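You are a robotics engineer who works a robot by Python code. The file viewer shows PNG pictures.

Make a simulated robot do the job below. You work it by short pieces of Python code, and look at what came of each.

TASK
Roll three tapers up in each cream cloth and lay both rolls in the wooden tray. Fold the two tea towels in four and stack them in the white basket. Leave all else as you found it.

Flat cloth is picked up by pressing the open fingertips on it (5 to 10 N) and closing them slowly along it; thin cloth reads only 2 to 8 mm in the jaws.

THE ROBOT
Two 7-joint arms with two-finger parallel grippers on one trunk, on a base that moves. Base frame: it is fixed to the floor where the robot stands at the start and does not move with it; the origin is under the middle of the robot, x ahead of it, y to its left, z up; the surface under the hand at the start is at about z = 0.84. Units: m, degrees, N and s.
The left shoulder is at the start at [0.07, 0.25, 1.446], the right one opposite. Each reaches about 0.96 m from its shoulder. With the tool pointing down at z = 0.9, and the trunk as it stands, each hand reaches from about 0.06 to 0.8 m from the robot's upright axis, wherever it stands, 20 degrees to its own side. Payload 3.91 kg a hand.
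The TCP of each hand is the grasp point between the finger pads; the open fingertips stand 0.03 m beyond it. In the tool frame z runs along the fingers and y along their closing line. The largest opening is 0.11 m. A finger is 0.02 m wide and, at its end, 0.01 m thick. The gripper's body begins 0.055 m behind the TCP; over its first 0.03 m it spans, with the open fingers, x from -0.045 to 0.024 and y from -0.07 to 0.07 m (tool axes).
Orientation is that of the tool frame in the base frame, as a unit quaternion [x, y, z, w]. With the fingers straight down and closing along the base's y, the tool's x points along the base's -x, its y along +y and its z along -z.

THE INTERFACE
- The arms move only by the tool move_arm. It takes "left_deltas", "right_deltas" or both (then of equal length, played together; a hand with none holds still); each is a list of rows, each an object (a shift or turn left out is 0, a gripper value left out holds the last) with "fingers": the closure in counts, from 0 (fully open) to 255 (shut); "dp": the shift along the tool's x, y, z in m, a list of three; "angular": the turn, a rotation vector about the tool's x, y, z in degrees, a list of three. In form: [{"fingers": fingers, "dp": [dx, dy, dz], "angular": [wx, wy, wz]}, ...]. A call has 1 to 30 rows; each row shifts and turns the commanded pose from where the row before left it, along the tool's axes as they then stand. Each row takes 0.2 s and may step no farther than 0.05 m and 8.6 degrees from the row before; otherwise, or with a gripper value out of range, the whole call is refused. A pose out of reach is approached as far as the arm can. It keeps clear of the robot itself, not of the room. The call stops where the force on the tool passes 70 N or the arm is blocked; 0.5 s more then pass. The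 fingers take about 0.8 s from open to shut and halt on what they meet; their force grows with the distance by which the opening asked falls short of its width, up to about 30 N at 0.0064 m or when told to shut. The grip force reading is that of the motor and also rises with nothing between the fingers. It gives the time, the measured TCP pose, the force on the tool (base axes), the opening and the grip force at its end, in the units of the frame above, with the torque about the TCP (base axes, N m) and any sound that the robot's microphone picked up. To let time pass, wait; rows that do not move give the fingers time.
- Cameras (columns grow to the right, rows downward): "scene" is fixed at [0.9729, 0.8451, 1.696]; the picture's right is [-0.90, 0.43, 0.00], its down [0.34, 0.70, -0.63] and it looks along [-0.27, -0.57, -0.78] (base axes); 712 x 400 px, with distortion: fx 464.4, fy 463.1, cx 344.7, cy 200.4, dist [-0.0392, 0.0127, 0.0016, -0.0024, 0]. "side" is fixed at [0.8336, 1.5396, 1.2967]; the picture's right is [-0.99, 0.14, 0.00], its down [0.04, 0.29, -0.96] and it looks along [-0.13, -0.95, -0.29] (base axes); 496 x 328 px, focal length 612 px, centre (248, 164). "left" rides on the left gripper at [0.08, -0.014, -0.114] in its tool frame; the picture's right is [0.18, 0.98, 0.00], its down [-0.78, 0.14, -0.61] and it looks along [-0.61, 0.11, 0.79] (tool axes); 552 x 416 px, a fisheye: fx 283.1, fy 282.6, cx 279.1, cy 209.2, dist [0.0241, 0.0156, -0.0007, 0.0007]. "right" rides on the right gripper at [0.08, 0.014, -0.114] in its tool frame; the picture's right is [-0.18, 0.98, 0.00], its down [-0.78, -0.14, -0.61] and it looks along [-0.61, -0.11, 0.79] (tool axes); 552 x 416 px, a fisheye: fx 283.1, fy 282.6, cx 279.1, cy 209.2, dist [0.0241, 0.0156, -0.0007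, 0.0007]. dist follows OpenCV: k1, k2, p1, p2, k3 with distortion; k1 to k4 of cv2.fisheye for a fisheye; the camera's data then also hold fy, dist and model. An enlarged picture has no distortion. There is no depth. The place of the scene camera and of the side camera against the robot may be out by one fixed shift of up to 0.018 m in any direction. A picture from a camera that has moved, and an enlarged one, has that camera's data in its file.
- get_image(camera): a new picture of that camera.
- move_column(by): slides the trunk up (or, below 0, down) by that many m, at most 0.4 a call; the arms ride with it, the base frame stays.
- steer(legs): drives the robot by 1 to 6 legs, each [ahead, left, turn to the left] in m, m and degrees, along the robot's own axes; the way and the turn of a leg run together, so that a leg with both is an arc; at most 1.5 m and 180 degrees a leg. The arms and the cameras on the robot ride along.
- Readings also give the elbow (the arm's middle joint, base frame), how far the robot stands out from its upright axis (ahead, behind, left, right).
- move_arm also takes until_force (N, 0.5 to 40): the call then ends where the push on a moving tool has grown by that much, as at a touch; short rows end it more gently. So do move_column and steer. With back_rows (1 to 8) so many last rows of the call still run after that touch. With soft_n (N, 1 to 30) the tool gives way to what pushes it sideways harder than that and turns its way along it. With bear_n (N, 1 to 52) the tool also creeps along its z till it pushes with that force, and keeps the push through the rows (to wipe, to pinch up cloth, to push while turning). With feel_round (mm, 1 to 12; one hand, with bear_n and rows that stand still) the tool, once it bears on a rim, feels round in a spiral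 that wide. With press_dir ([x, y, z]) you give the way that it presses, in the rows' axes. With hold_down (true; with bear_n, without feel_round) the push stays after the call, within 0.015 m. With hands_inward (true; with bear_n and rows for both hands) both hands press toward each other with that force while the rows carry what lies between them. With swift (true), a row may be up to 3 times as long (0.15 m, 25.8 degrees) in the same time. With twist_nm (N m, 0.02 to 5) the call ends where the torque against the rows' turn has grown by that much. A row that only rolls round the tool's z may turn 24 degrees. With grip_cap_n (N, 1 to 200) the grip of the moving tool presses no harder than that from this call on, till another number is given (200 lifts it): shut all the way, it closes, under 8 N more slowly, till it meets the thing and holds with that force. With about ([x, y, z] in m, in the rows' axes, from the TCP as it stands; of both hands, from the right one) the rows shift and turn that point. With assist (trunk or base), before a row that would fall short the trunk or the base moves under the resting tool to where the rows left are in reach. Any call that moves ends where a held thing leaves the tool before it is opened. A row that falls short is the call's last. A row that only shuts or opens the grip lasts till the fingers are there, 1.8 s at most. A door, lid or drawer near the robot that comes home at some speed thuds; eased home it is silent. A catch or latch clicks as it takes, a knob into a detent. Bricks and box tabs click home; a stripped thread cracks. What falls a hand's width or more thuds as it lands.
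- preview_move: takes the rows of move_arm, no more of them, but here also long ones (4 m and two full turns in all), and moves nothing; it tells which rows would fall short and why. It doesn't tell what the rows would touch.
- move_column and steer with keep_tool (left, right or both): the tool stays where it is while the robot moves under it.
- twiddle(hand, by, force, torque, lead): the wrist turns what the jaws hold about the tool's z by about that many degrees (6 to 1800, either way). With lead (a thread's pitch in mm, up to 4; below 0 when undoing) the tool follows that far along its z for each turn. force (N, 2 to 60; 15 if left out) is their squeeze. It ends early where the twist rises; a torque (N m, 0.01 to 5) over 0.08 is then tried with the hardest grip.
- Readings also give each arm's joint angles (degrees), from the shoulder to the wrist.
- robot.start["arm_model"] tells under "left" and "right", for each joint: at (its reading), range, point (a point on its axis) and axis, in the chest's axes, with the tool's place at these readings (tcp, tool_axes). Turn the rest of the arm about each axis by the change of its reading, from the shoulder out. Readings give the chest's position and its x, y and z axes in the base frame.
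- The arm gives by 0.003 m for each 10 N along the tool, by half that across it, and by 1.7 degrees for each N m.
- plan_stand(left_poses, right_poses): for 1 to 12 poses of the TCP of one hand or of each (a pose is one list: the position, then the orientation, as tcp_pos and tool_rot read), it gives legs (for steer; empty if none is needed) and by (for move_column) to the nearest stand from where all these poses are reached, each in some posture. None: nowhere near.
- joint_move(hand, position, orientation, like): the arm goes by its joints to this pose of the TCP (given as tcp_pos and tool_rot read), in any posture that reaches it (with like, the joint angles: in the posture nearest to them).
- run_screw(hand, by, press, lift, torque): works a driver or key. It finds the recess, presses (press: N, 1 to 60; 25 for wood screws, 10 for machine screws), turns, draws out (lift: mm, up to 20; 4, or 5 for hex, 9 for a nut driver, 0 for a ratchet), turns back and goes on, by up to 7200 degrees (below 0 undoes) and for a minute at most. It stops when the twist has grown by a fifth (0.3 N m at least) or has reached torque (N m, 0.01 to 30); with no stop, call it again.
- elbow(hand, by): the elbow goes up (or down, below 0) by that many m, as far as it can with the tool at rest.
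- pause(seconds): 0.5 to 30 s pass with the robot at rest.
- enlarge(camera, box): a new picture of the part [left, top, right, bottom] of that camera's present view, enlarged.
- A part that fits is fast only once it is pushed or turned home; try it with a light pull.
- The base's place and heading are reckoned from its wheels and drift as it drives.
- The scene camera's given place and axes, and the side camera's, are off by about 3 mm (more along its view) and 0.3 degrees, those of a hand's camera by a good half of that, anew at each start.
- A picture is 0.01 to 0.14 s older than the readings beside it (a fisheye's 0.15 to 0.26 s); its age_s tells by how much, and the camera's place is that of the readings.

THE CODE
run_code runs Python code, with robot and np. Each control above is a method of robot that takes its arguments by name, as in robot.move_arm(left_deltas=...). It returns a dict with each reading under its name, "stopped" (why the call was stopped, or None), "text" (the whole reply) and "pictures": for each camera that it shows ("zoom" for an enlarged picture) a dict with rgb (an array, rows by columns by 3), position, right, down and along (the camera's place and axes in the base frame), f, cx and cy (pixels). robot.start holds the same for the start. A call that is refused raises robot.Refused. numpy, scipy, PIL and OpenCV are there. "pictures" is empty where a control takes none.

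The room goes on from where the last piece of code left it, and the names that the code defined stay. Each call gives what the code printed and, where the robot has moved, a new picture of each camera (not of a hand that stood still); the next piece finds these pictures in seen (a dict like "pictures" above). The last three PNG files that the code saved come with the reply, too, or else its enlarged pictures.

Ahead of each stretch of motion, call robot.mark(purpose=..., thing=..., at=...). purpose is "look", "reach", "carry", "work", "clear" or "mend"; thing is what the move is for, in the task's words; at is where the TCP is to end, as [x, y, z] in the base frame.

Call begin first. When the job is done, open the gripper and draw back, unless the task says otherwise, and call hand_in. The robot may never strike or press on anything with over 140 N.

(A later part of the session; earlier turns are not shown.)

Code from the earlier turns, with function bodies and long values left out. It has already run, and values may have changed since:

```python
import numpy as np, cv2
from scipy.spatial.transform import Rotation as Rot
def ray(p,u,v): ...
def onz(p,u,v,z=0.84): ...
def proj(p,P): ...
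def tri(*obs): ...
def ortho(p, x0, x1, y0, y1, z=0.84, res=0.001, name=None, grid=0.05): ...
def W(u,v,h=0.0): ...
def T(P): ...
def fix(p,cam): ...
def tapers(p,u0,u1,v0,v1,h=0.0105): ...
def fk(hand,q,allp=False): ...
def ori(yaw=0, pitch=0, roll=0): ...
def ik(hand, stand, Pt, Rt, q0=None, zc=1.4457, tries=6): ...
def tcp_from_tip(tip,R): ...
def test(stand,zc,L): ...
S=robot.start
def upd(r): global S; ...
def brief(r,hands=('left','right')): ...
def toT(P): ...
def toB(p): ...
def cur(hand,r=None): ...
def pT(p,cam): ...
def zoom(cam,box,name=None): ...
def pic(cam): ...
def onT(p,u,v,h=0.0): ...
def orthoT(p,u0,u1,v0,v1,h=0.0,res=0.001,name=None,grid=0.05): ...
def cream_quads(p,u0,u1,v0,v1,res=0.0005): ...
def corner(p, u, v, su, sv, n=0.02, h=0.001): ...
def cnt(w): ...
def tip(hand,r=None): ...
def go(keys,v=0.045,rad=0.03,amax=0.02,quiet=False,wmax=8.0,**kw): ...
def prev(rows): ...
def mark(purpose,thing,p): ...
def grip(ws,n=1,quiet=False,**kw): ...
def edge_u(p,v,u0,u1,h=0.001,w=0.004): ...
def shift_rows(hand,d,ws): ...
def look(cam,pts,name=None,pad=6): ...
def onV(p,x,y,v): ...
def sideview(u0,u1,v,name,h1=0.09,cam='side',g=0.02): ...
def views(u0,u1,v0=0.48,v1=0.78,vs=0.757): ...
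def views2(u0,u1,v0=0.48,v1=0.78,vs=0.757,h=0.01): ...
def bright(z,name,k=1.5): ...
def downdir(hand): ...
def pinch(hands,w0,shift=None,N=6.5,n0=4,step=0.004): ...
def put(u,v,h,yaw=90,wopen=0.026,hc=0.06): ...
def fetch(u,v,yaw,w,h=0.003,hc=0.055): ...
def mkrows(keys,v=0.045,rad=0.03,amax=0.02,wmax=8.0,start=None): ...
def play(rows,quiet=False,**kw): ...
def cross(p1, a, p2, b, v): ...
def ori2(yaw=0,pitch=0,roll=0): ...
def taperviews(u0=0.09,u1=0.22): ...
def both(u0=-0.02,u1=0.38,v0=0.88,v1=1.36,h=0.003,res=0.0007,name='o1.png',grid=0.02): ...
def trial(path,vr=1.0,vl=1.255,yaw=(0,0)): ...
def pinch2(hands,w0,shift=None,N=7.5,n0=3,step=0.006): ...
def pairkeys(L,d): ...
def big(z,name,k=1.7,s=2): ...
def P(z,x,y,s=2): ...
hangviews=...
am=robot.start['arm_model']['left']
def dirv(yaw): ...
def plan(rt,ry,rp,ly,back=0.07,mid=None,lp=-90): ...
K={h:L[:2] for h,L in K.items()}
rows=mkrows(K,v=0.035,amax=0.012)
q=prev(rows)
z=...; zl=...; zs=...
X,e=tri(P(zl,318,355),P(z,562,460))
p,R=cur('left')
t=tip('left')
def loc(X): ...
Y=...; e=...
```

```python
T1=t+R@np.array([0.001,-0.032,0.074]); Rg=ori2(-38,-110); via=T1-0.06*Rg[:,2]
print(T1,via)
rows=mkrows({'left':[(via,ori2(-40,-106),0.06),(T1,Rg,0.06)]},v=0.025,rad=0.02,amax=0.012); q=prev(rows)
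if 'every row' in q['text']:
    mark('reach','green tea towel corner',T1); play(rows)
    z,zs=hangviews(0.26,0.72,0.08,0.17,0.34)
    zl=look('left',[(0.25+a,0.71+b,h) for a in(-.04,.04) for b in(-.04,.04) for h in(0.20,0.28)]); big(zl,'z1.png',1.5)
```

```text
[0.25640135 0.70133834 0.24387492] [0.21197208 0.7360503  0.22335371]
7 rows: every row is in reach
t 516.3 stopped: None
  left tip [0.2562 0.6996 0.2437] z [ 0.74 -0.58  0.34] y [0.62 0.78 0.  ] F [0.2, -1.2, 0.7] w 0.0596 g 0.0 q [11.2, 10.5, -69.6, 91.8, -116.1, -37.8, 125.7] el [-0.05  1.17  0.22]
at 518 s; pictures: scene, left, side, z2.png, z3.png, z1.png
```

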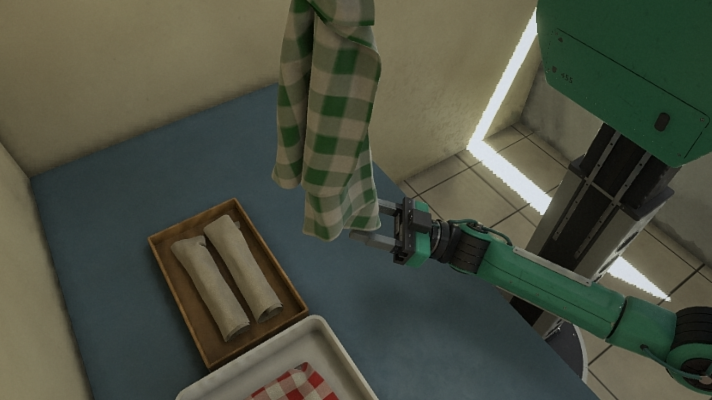

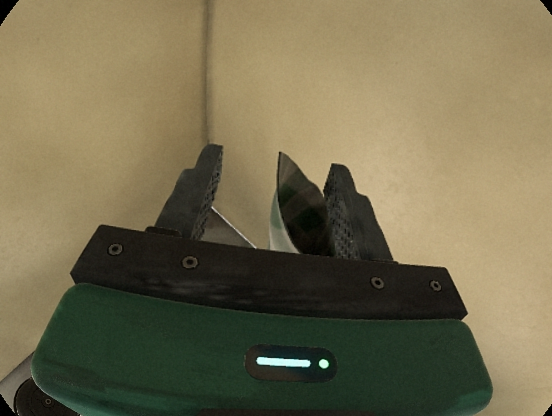

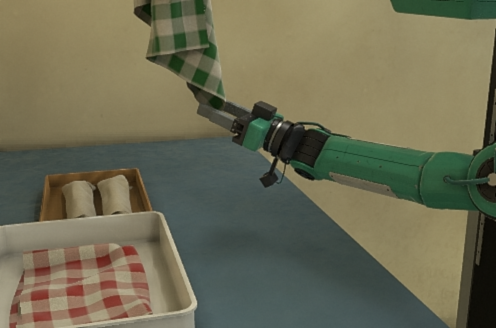

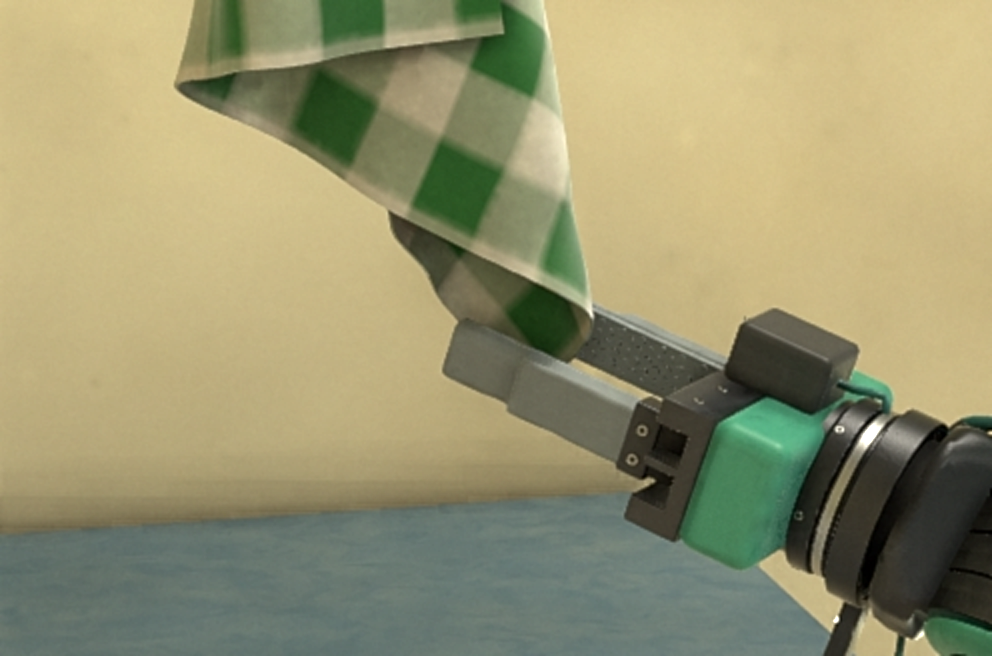

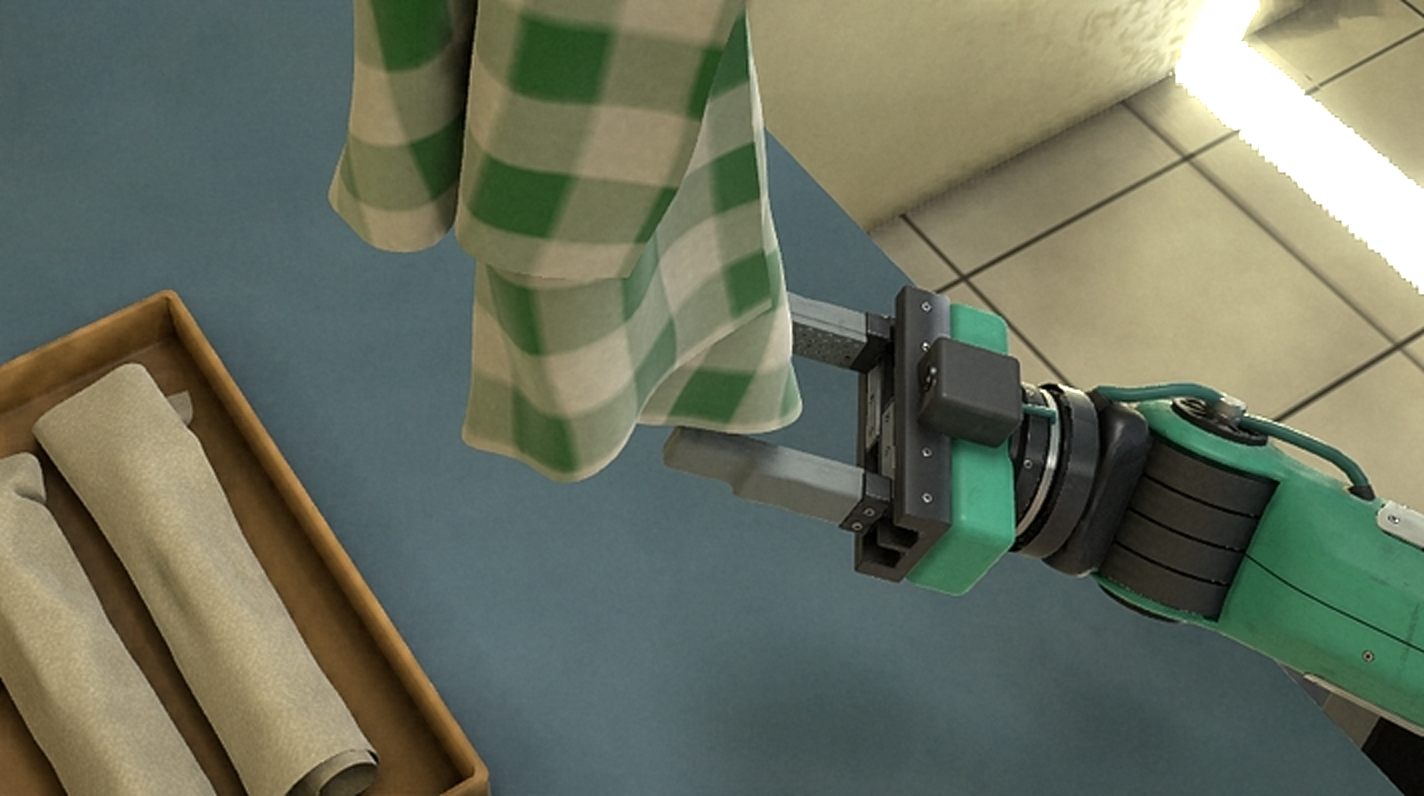

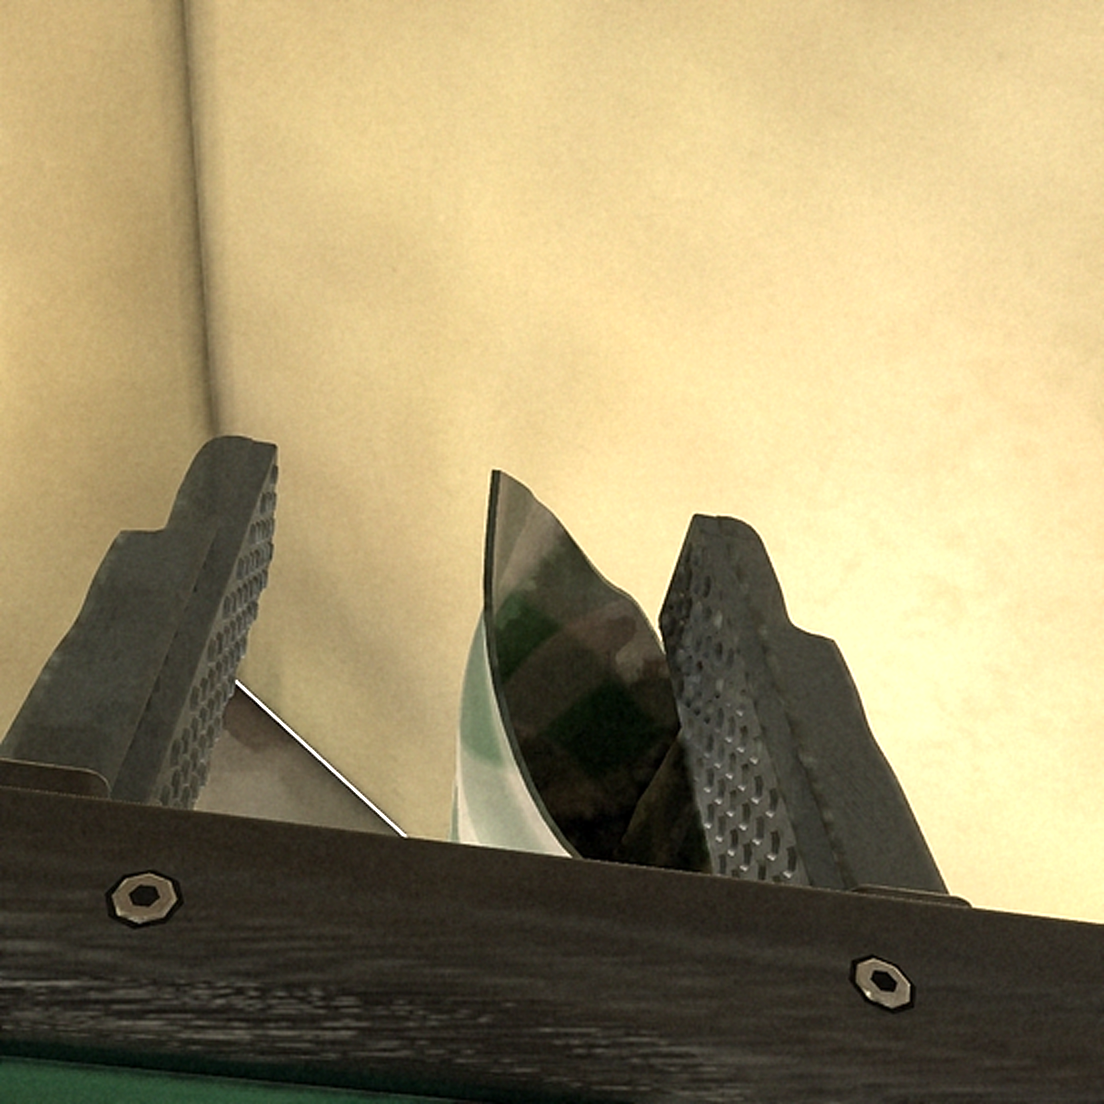

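```python
mark('reach','green tea towel corner',tip('left'))
play({'left':[{'fingers':cnt(w)} for w in (0.04,0.02,0.0,0.0)]+[{}]})
zl=look('left',[(0.25+a,0.71+b,h) for a in(-.04,.04) for b in(-.04,.04) for h in(0.20,0.28)]); big(zl,'z1.png',1.5)
z,zs=hangviews(0.26,0.72,0.08,0.17,0.34)
for lp,lh in [(-20,0.62),(-30,0.63),(-10,0.61)]:
    K={'left':[((0.28,0.82,0.32),ori2(-50,-80),None),((0.28,0.95,0.48),ori2(-60,-45),None),((0.26,0.99,lh),ori2(-60,lp),None)],
       'right':[((0.28,0.68,0.60),ori2(-5,-50),None),((0.24,0.68,0.48),ori2(15,-55),None),((0.22,0.78,0.36),ori2(35,-65),None)]}
    q=prev(mkrows(K,v=0.035,rad=0.06,amax=0.012))
```

```text
t 519.9 stopped: None
  left tip [0.2563 0.7    0.2436] z [ 0.74 -0.58  0.34] y [0.62 0.78 0.  ] F [0.2, -0.6, 0.6] w 0.002 g 29.7 q [11.3, 10.6, -69.7, 91.7, -116.2, -38.0, 125.8] el [-0.05  1.17  0.22]
18 rows: right hand would fall short: row 7, 8, 9, 10, 11, 12, 13, 14, 15, 16, 17 (row 7: joint 4 at its end (1 is at the shoulder); short by 0.008 m and 1.0 degrees; the last pose is in reach with the trunk moved by 0.05 m; with assist the robot looks for a place from which the rows are in reach)
18 rows: right hand would fall short: row 7, 8, 9, 10, 11, 12, 13, 14, 15, 16, 17 (row 7: joint 4 at its end (1 is at the shoulder); short by 0.009 m and 1.0 degrees; the last pose is in reach with the trunk moved by 0.05 m; with assist the robot looks for a place from which the rows are in reach)
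18 rows: right hand would fall short: row 7, 8, 9, 10, 11, 12, 13, 14, 15, 16, 17 (row 7: joint 4 at its end (1 is at the shoulder); short by 0.009 m and 1.0 degrees; the last pose is in reach with the trunk moved by 0.05 m; with assist the robot looks for a place from which the rows are in reach)
at 520 s; pictures: scene, left, side, z1.png, z2.png, z3.png
```

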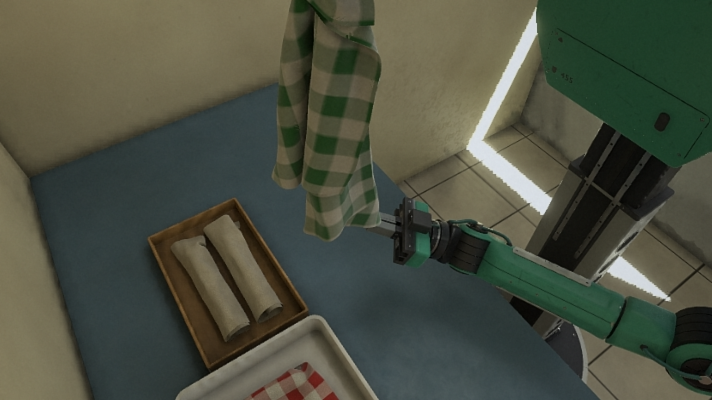

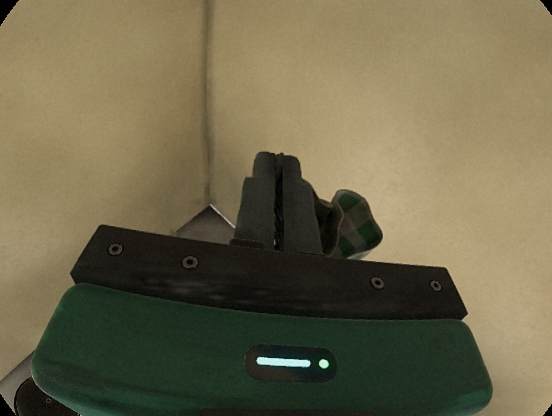

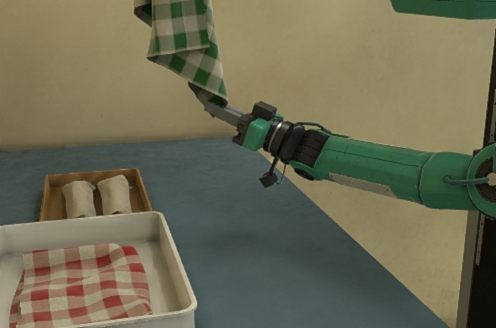

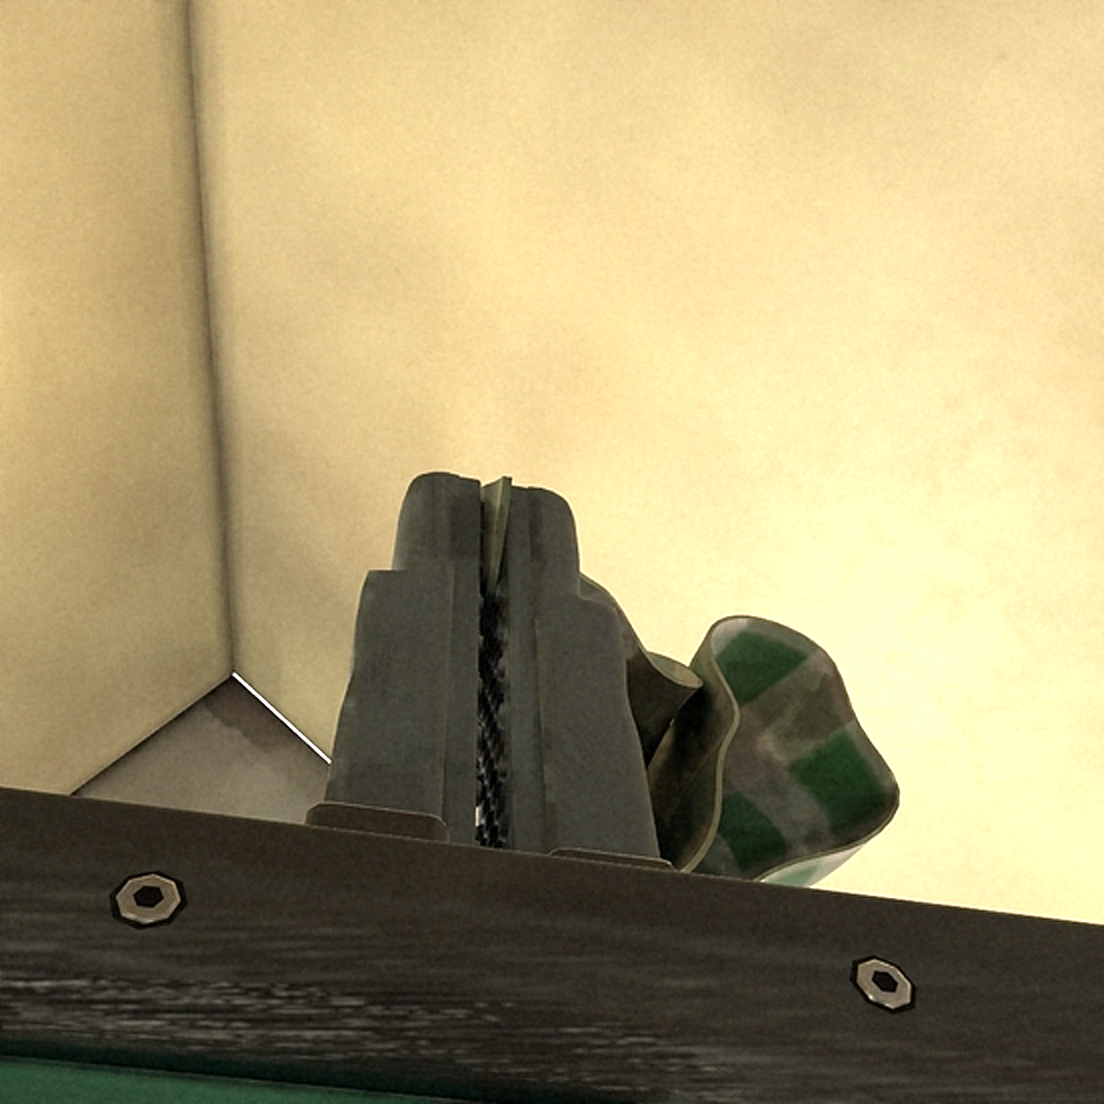

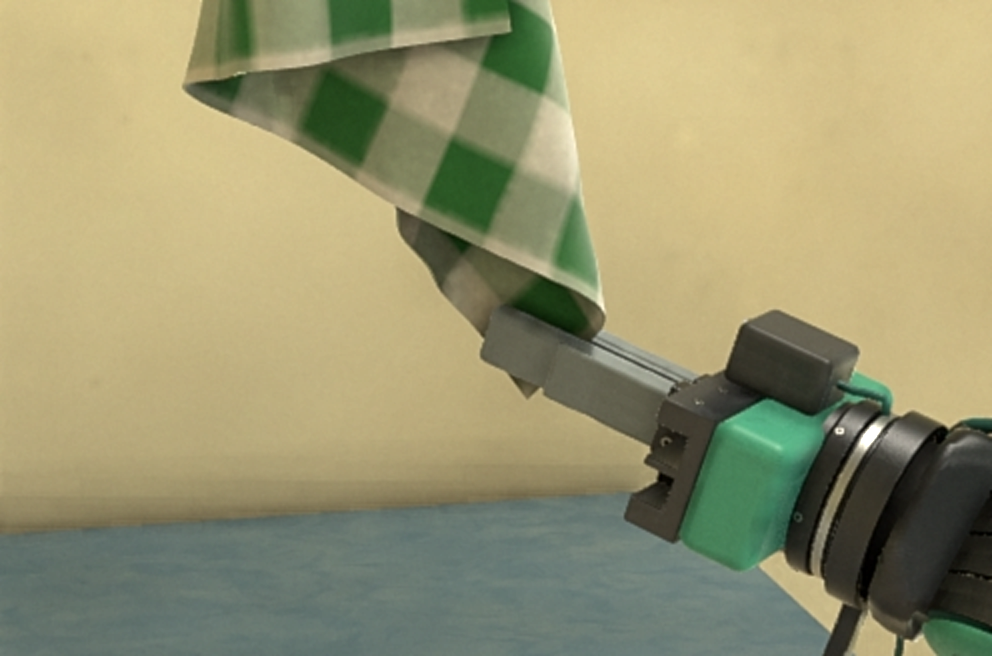

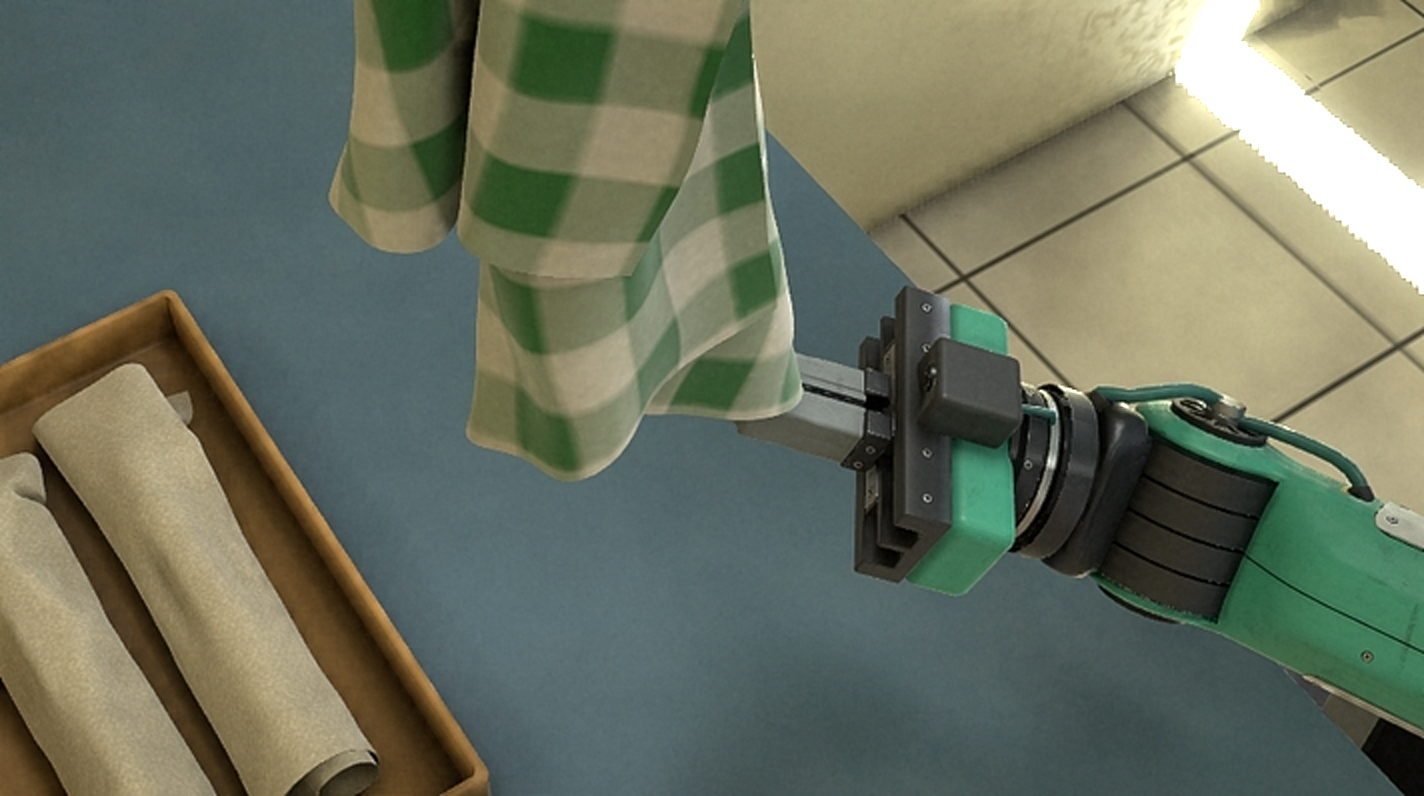

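```python
for RP in [[((0.31,0.70,0.60),ori2(-5,-42),None),((0.29,0.70,0.47),ori2(20,-40),None),((0.26,0.79,0.33),ori2(45,-50),None)],
           [((0.32,0.70,0.60),ori2(-5,-40),None),((0.30,0.70,0.46),ori2(25,-35),None),((0.25,0.80,0.30),ori2(50,-50),None)]]:
    K={'left':[((0.28,0.83,0.32),ori2(-50,-80),None),((0.27,0.96,0.47),ori2(-60,-45),None),((0.25,1.0,0.62),ori2(-60,-20),None)],'right':RP}
    rows=mkrows(K,v=0.035,rad=0.06,amax=0.012); q=prev(rows)
```

```text
18 rows: every row is in reach
19 rows: every row is in reach
at 520 s; pictures: scene, side
```

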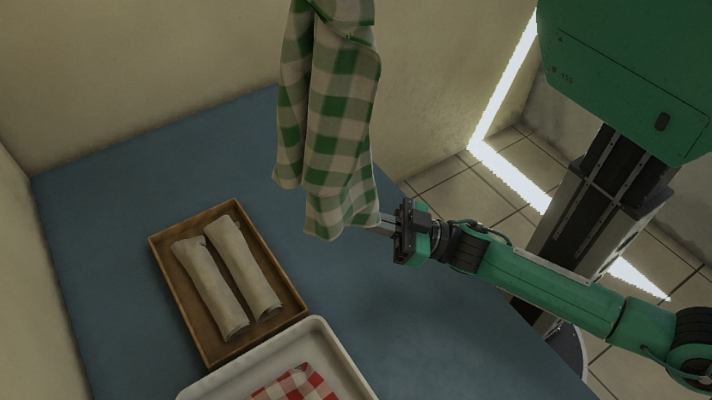

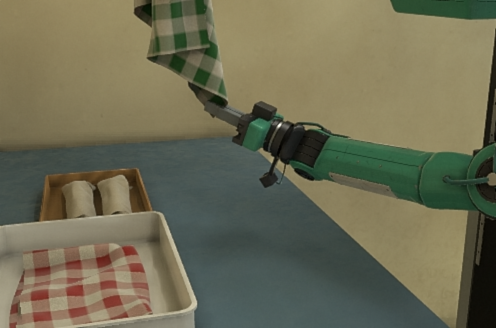

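```python
K={'left':[((0.28,0.83,0.32),ori2(-50,-80),None),((0.265,0.96,0.47),ori2(-60,-45),None),((0.24,1.0,0.61),ori2(-60,-22),None),((0.24,1.01,0.64),ori2(-60,-20),None)],
   'right':[((0.31,0.70,0.60),ori2(-5,-42),None),((0.285,0.70,0.48),ori2(20,-40),None),((0.255,0.80,0.37),ori2(45,-45),None),((0.20,0.77,0.30),ori2(50,-60),0.06)]}
rows=mkrows(K,v=[0.035,0.035,0.035,0.018],rad=0.05,amax=0.012); q=prev(rows)
if 'every row' in q['text']:
    mark('carry','green tea towel',K['left'][-1][0]); play(rows)
    robot.pause(seconds=1.5)
    z,zs=hangviews(0.24,1.0,0.14,0.0,0.45)
    zr=look('right',[(0.24+a,1.0+b,h) for a in(-.1,.1) for b in(-.1,.1) for h in(0.0,0.36)]); big(zr,'z1.png',1.5)
```

```text
23 rows: every row is in reach
t 526.1 stopped: None
  left tip [0.2396 1.0088 0.6413] z [ 0.17 -0.3  -0.94] y [0.87 0.5  0.  ] F [0.0, -0.7, -0.7] w 0.002 g 30.0 q [120.6, 51.2, -82.7, 121.3, 117.9, -86.0, 15.3] el [0.09 1.41 0.74]
  right tip [0.2013 0.7714 0.2999] z [ 0.56  0.66 -0.5 ] y [-0.77  0.64 -0.  ] F [0.2, -0.6, 0.4] w 0.0598 g 0.1 q [69.0, 61.3, -113.9, 143.0, -12.4, -39.4, 76.8] el [0.06 0.27 0.52]
at 532 s; pictures: scene, right, left, side, z2.png, z3.png, z1.png
```

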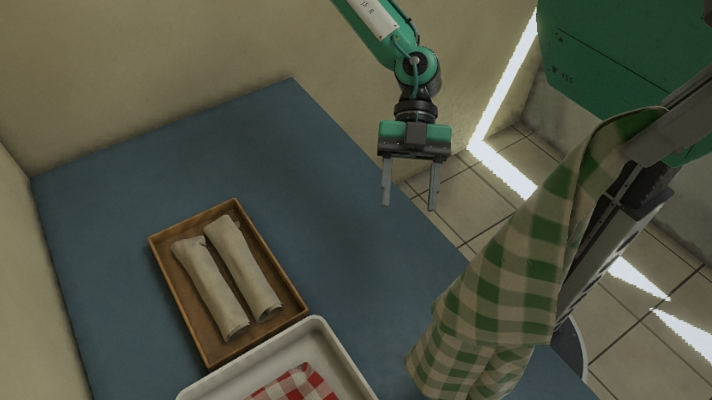

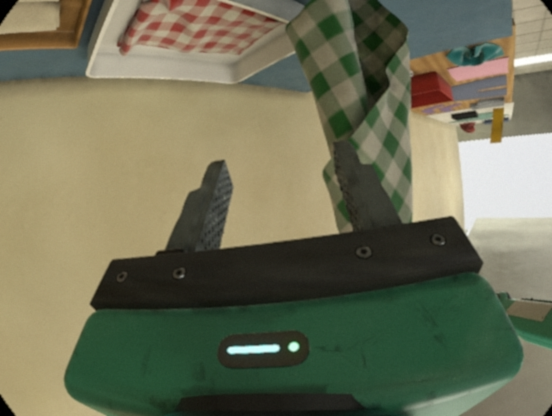

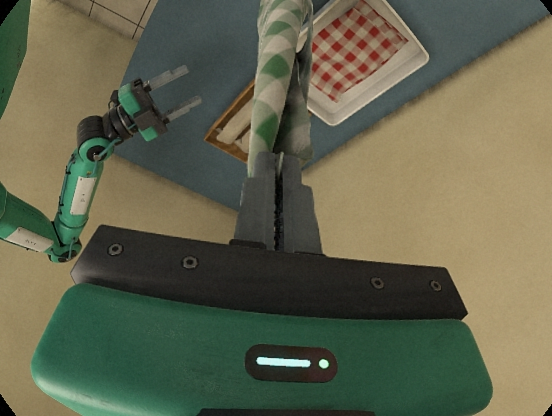

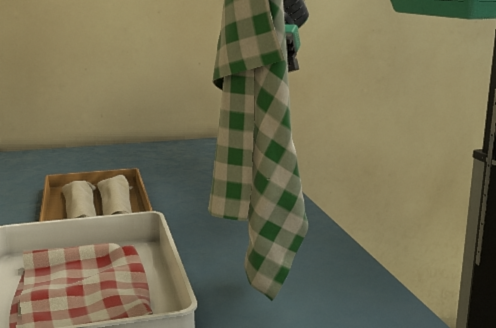

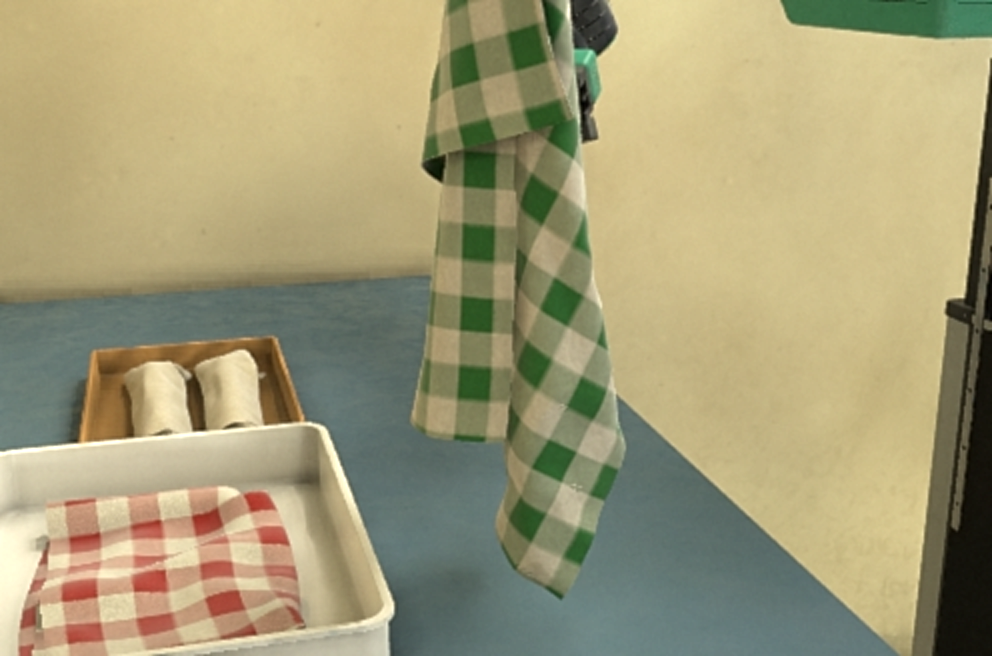

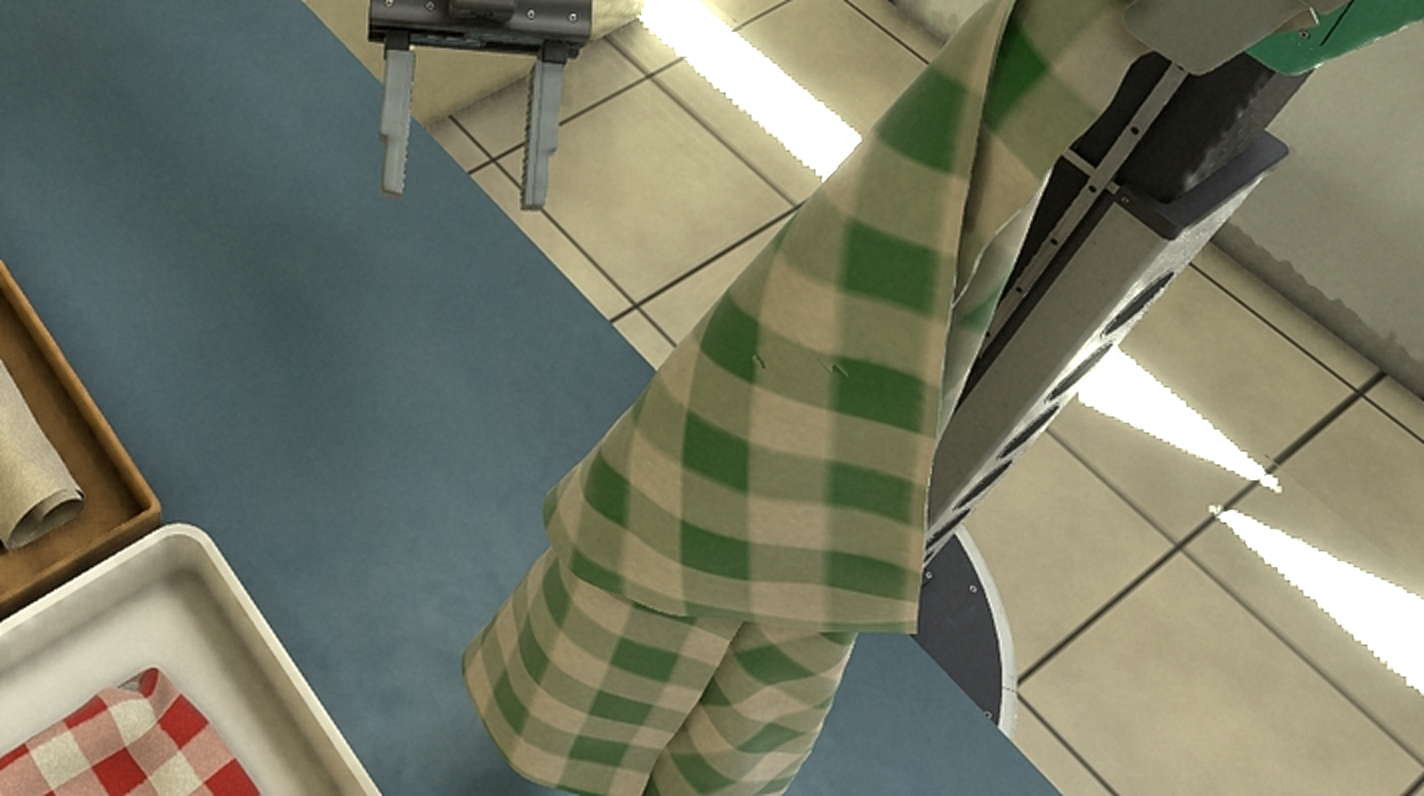

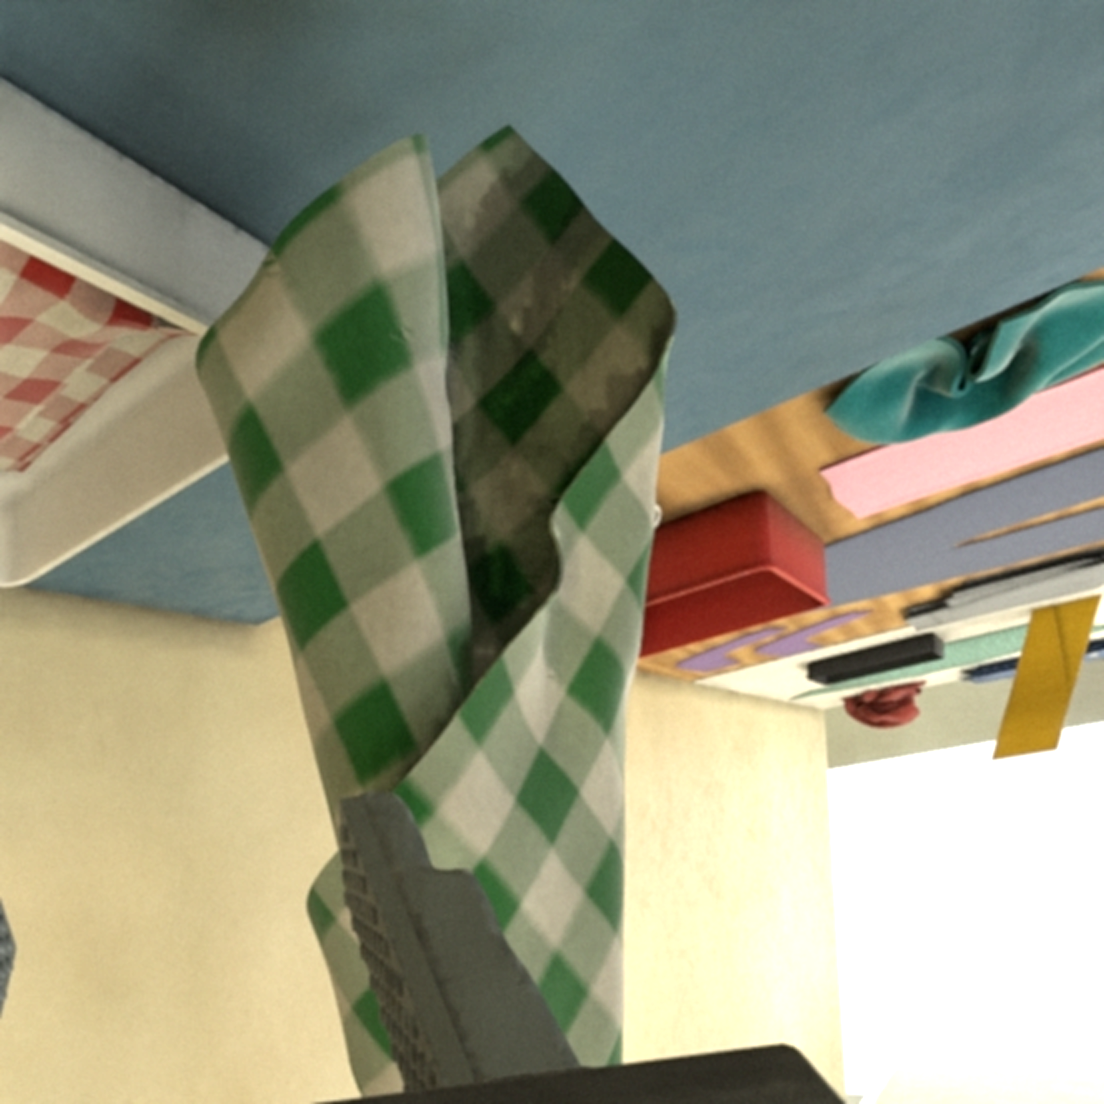

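```python
for nm,a,b in [('C1',(572,118),(917,632)),('bend',(423,166),(545,515)),('edge mid',(463,148),(686,614))]:
    X,e=tri(P(z,*a),P(zs,*b)); print(nm,X.round(4),np.round(e,4))
X,e=tri(P(z,562,599),P(zr,509,126)); print('low',X.round(4),e)
C1,e=tri(P(z,572,118),P(zs,917,632))
z1=look('side',[C1+[a,0,c] for a in(-.07,.12) for c in(-.05,.1)]); big(z1,'z2.png',1.6)
zs1=look('scene',[C1+[a,b,c] for a in(-.05,.08) for b in (-.05,.03) for c in(-.03,.1)]); big(zs1,'z3.png',1.8)
pl=pic('left'); print(proj(pl,[C1]))
zl=zoom('left',[215,0,345,130]); big(zl,'z1.png',1.6)
```

```text
C1 [0.2236 1.0508 0.3694] [0.0001 0.0001]
bend [0.2907 0.9296 0.3244] [0.0041 0.0041]
edge mid [0.2794 0.9961 0.3457] [0.002 0.002]
low [0.2324 1.0552 0.0332] [0.005718369335363402, 0.00571836933536341]
[[304.2356133  -19.59193746]]
at 532 s; pictures: z2.png, z3.png, z1.png
```

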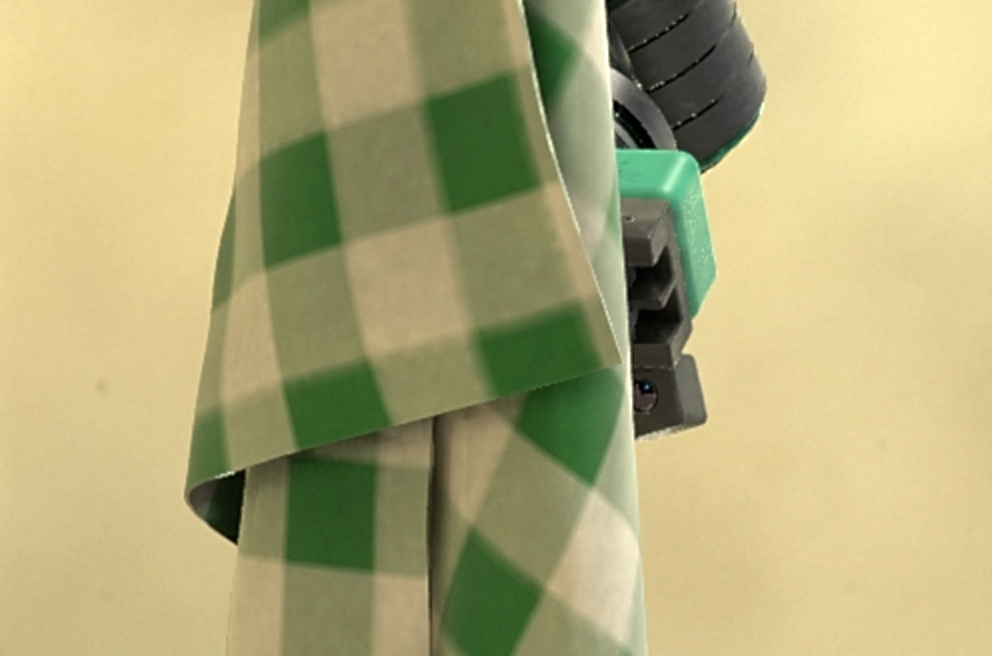

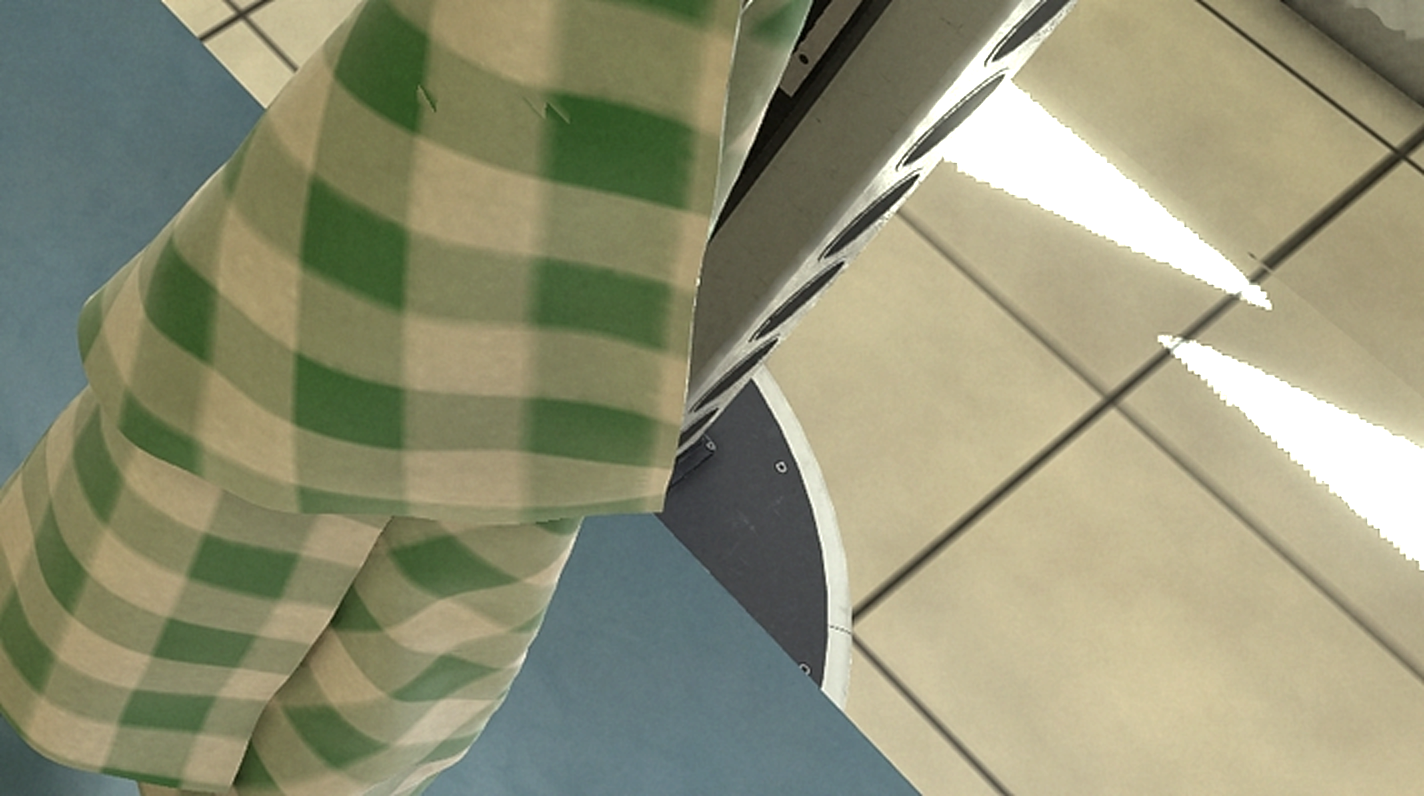

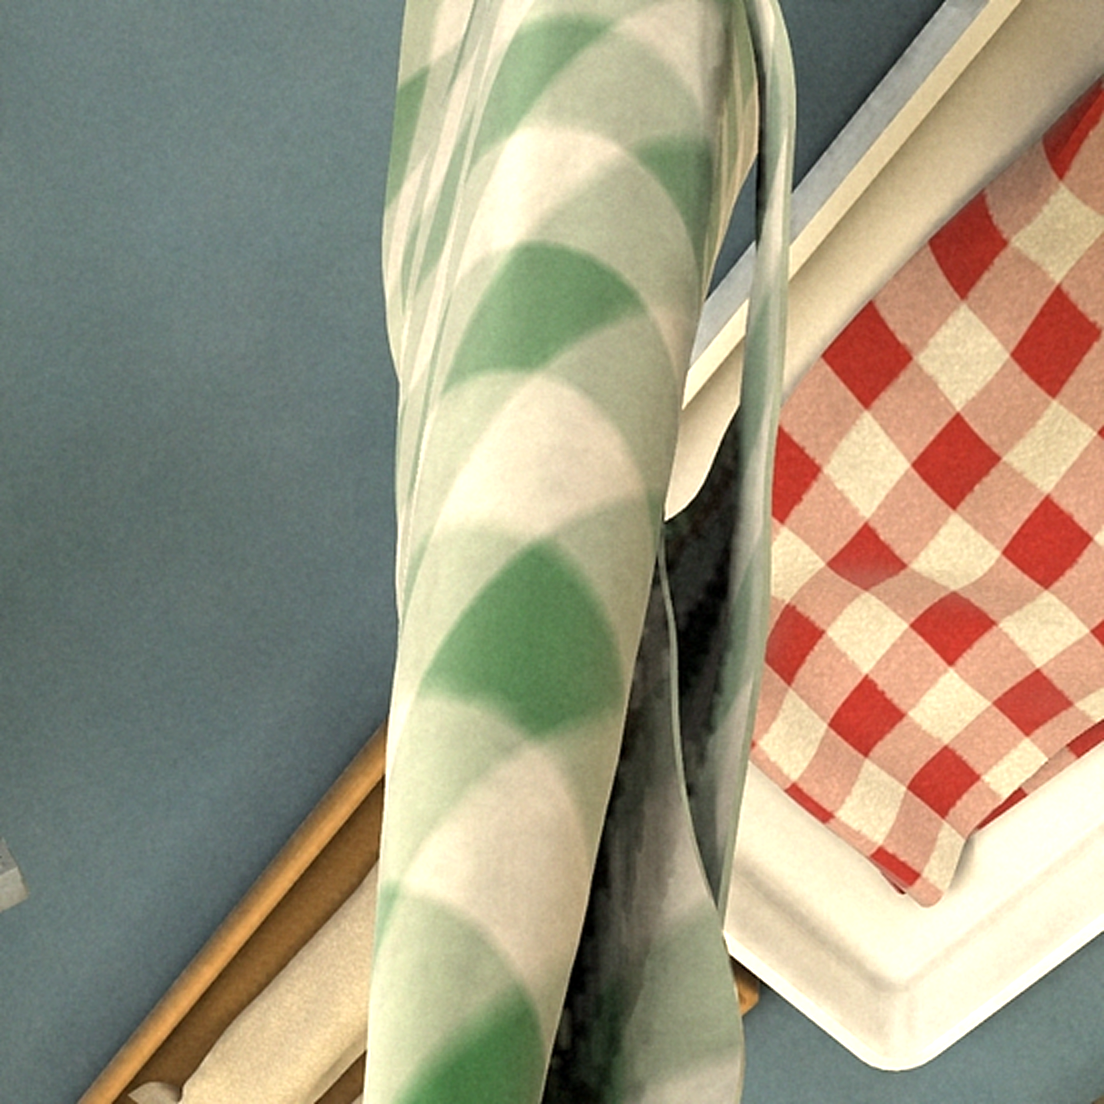

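```python
pL,RL=cur('left')
def rollz(R,a): return R@Rot.from_euler('z',a,degrees=True).as_matrix()
for ang in (175,183):
    K={'left':[((0.24,1.01,0.645),rollz(RL,ang/2),None),((0.23,1.01,0.65),rollz(RL,ang),None)],
       'right':[((0.27,0.79,0.32),ori2(85,-75),0.04),((0.30,0.865,0.35),ori2(118,-90),0.04)]}
    rows=mkrows(K,v=0.035,rad=0.05,amax=0.012,wmax=7); q=prev(rows)
    print(rollz(RL,ang/2).round(2),rollz(RL,ang).round(2))
print(ori2(-150,0).round(2))
```

```text
27 rows: every row is in reach
[[ 0.85  0.51  0.17]
 [ 0.53 -0.79 -0.3 ]
 [-0.01  0.34 -0.94]] [[ 0.54 -0.82  0.17]
 [-0.77 -0.57 -0.3 ]
 [ 0.34  0.03 -0.94]]
28 rows: every row is in reach
[[ 0.88  0.44  0.17]
 [ 0.48 -0.83 -0.3 ]
 [ 0.01  0.34 -0.94]] [[ 0.42 -0.89  0.17]
 [-0.84 -0.46 -0.3 ]
 [ 0.34 -0.02 -0.94]]
[[ 0.87  0.5   0.  ]
 [ 0.5  -0.87  0.  ]
 [ 0.    0.   -1.  ]]
at 532 s; pictures: scene, side
```

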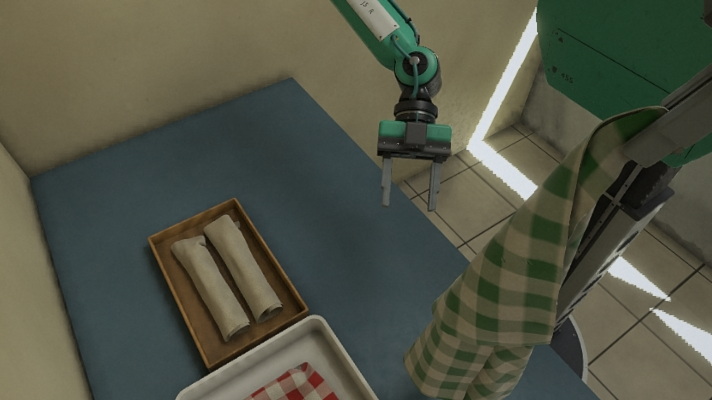

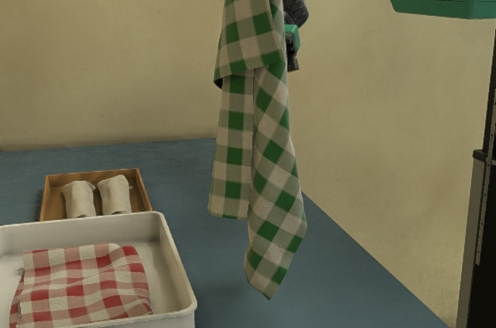

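```python
K={'left':[((0.24,1.01,0.645),rollz(RL,89),None),((0.23,1.01,0.65),rollz(RL,178),None)],
   'right':[((0.27,0.79,0.32),ori2(85,-75),0.04),((0.30,0.865,0.35),ori2(118,-90),0.04)]}
rows=mkrows(K,v=0.035,rad=0.05,amax=0.008,wmax=7)
mark('reach','green tea towel, second corner',K['right'][-1][0]); play(rows)
robot.pause(seconds=1.5)
z,zs=hangviews(0.24,0.98,0.1,0.25,0.48)
zr=look('right',[(0.24+a,1.0+b,h) for a in(-.07,.07) for b in(-.07,.07) for h in(0.26,0.44)]); big(zr,'z1.png',1.5)
```

```text
t 538.3 stopped: None
  left tip [0.2308 1.0102 0.6499] z [ 0.17 -0.3  -0.94] y [-0.85 -0.53  0.01] F [0.0, -0.6, -0.9] w 0.002 g 30.0 q [103.7, 47.5, -60.2, 121.8, 113.4, -98.4, -156.1] el [0.14 1.4  0.68]
  right tip [0.2997 0.8654 0.3506] z [-0.47  0.88  0.  ] y [-0.88 -0.47 -0.  ] F [-0.3, -0.5, 0.1] w 0.0398 g 0.0 q [66.4, 35.5, -92.6, 86.1, -10.5, 65.4, 70.7] el [0.18 0.4  0.47]
at 542 s; pictures: scene, right, left, side, z2.png, z3.png, z1.png
```

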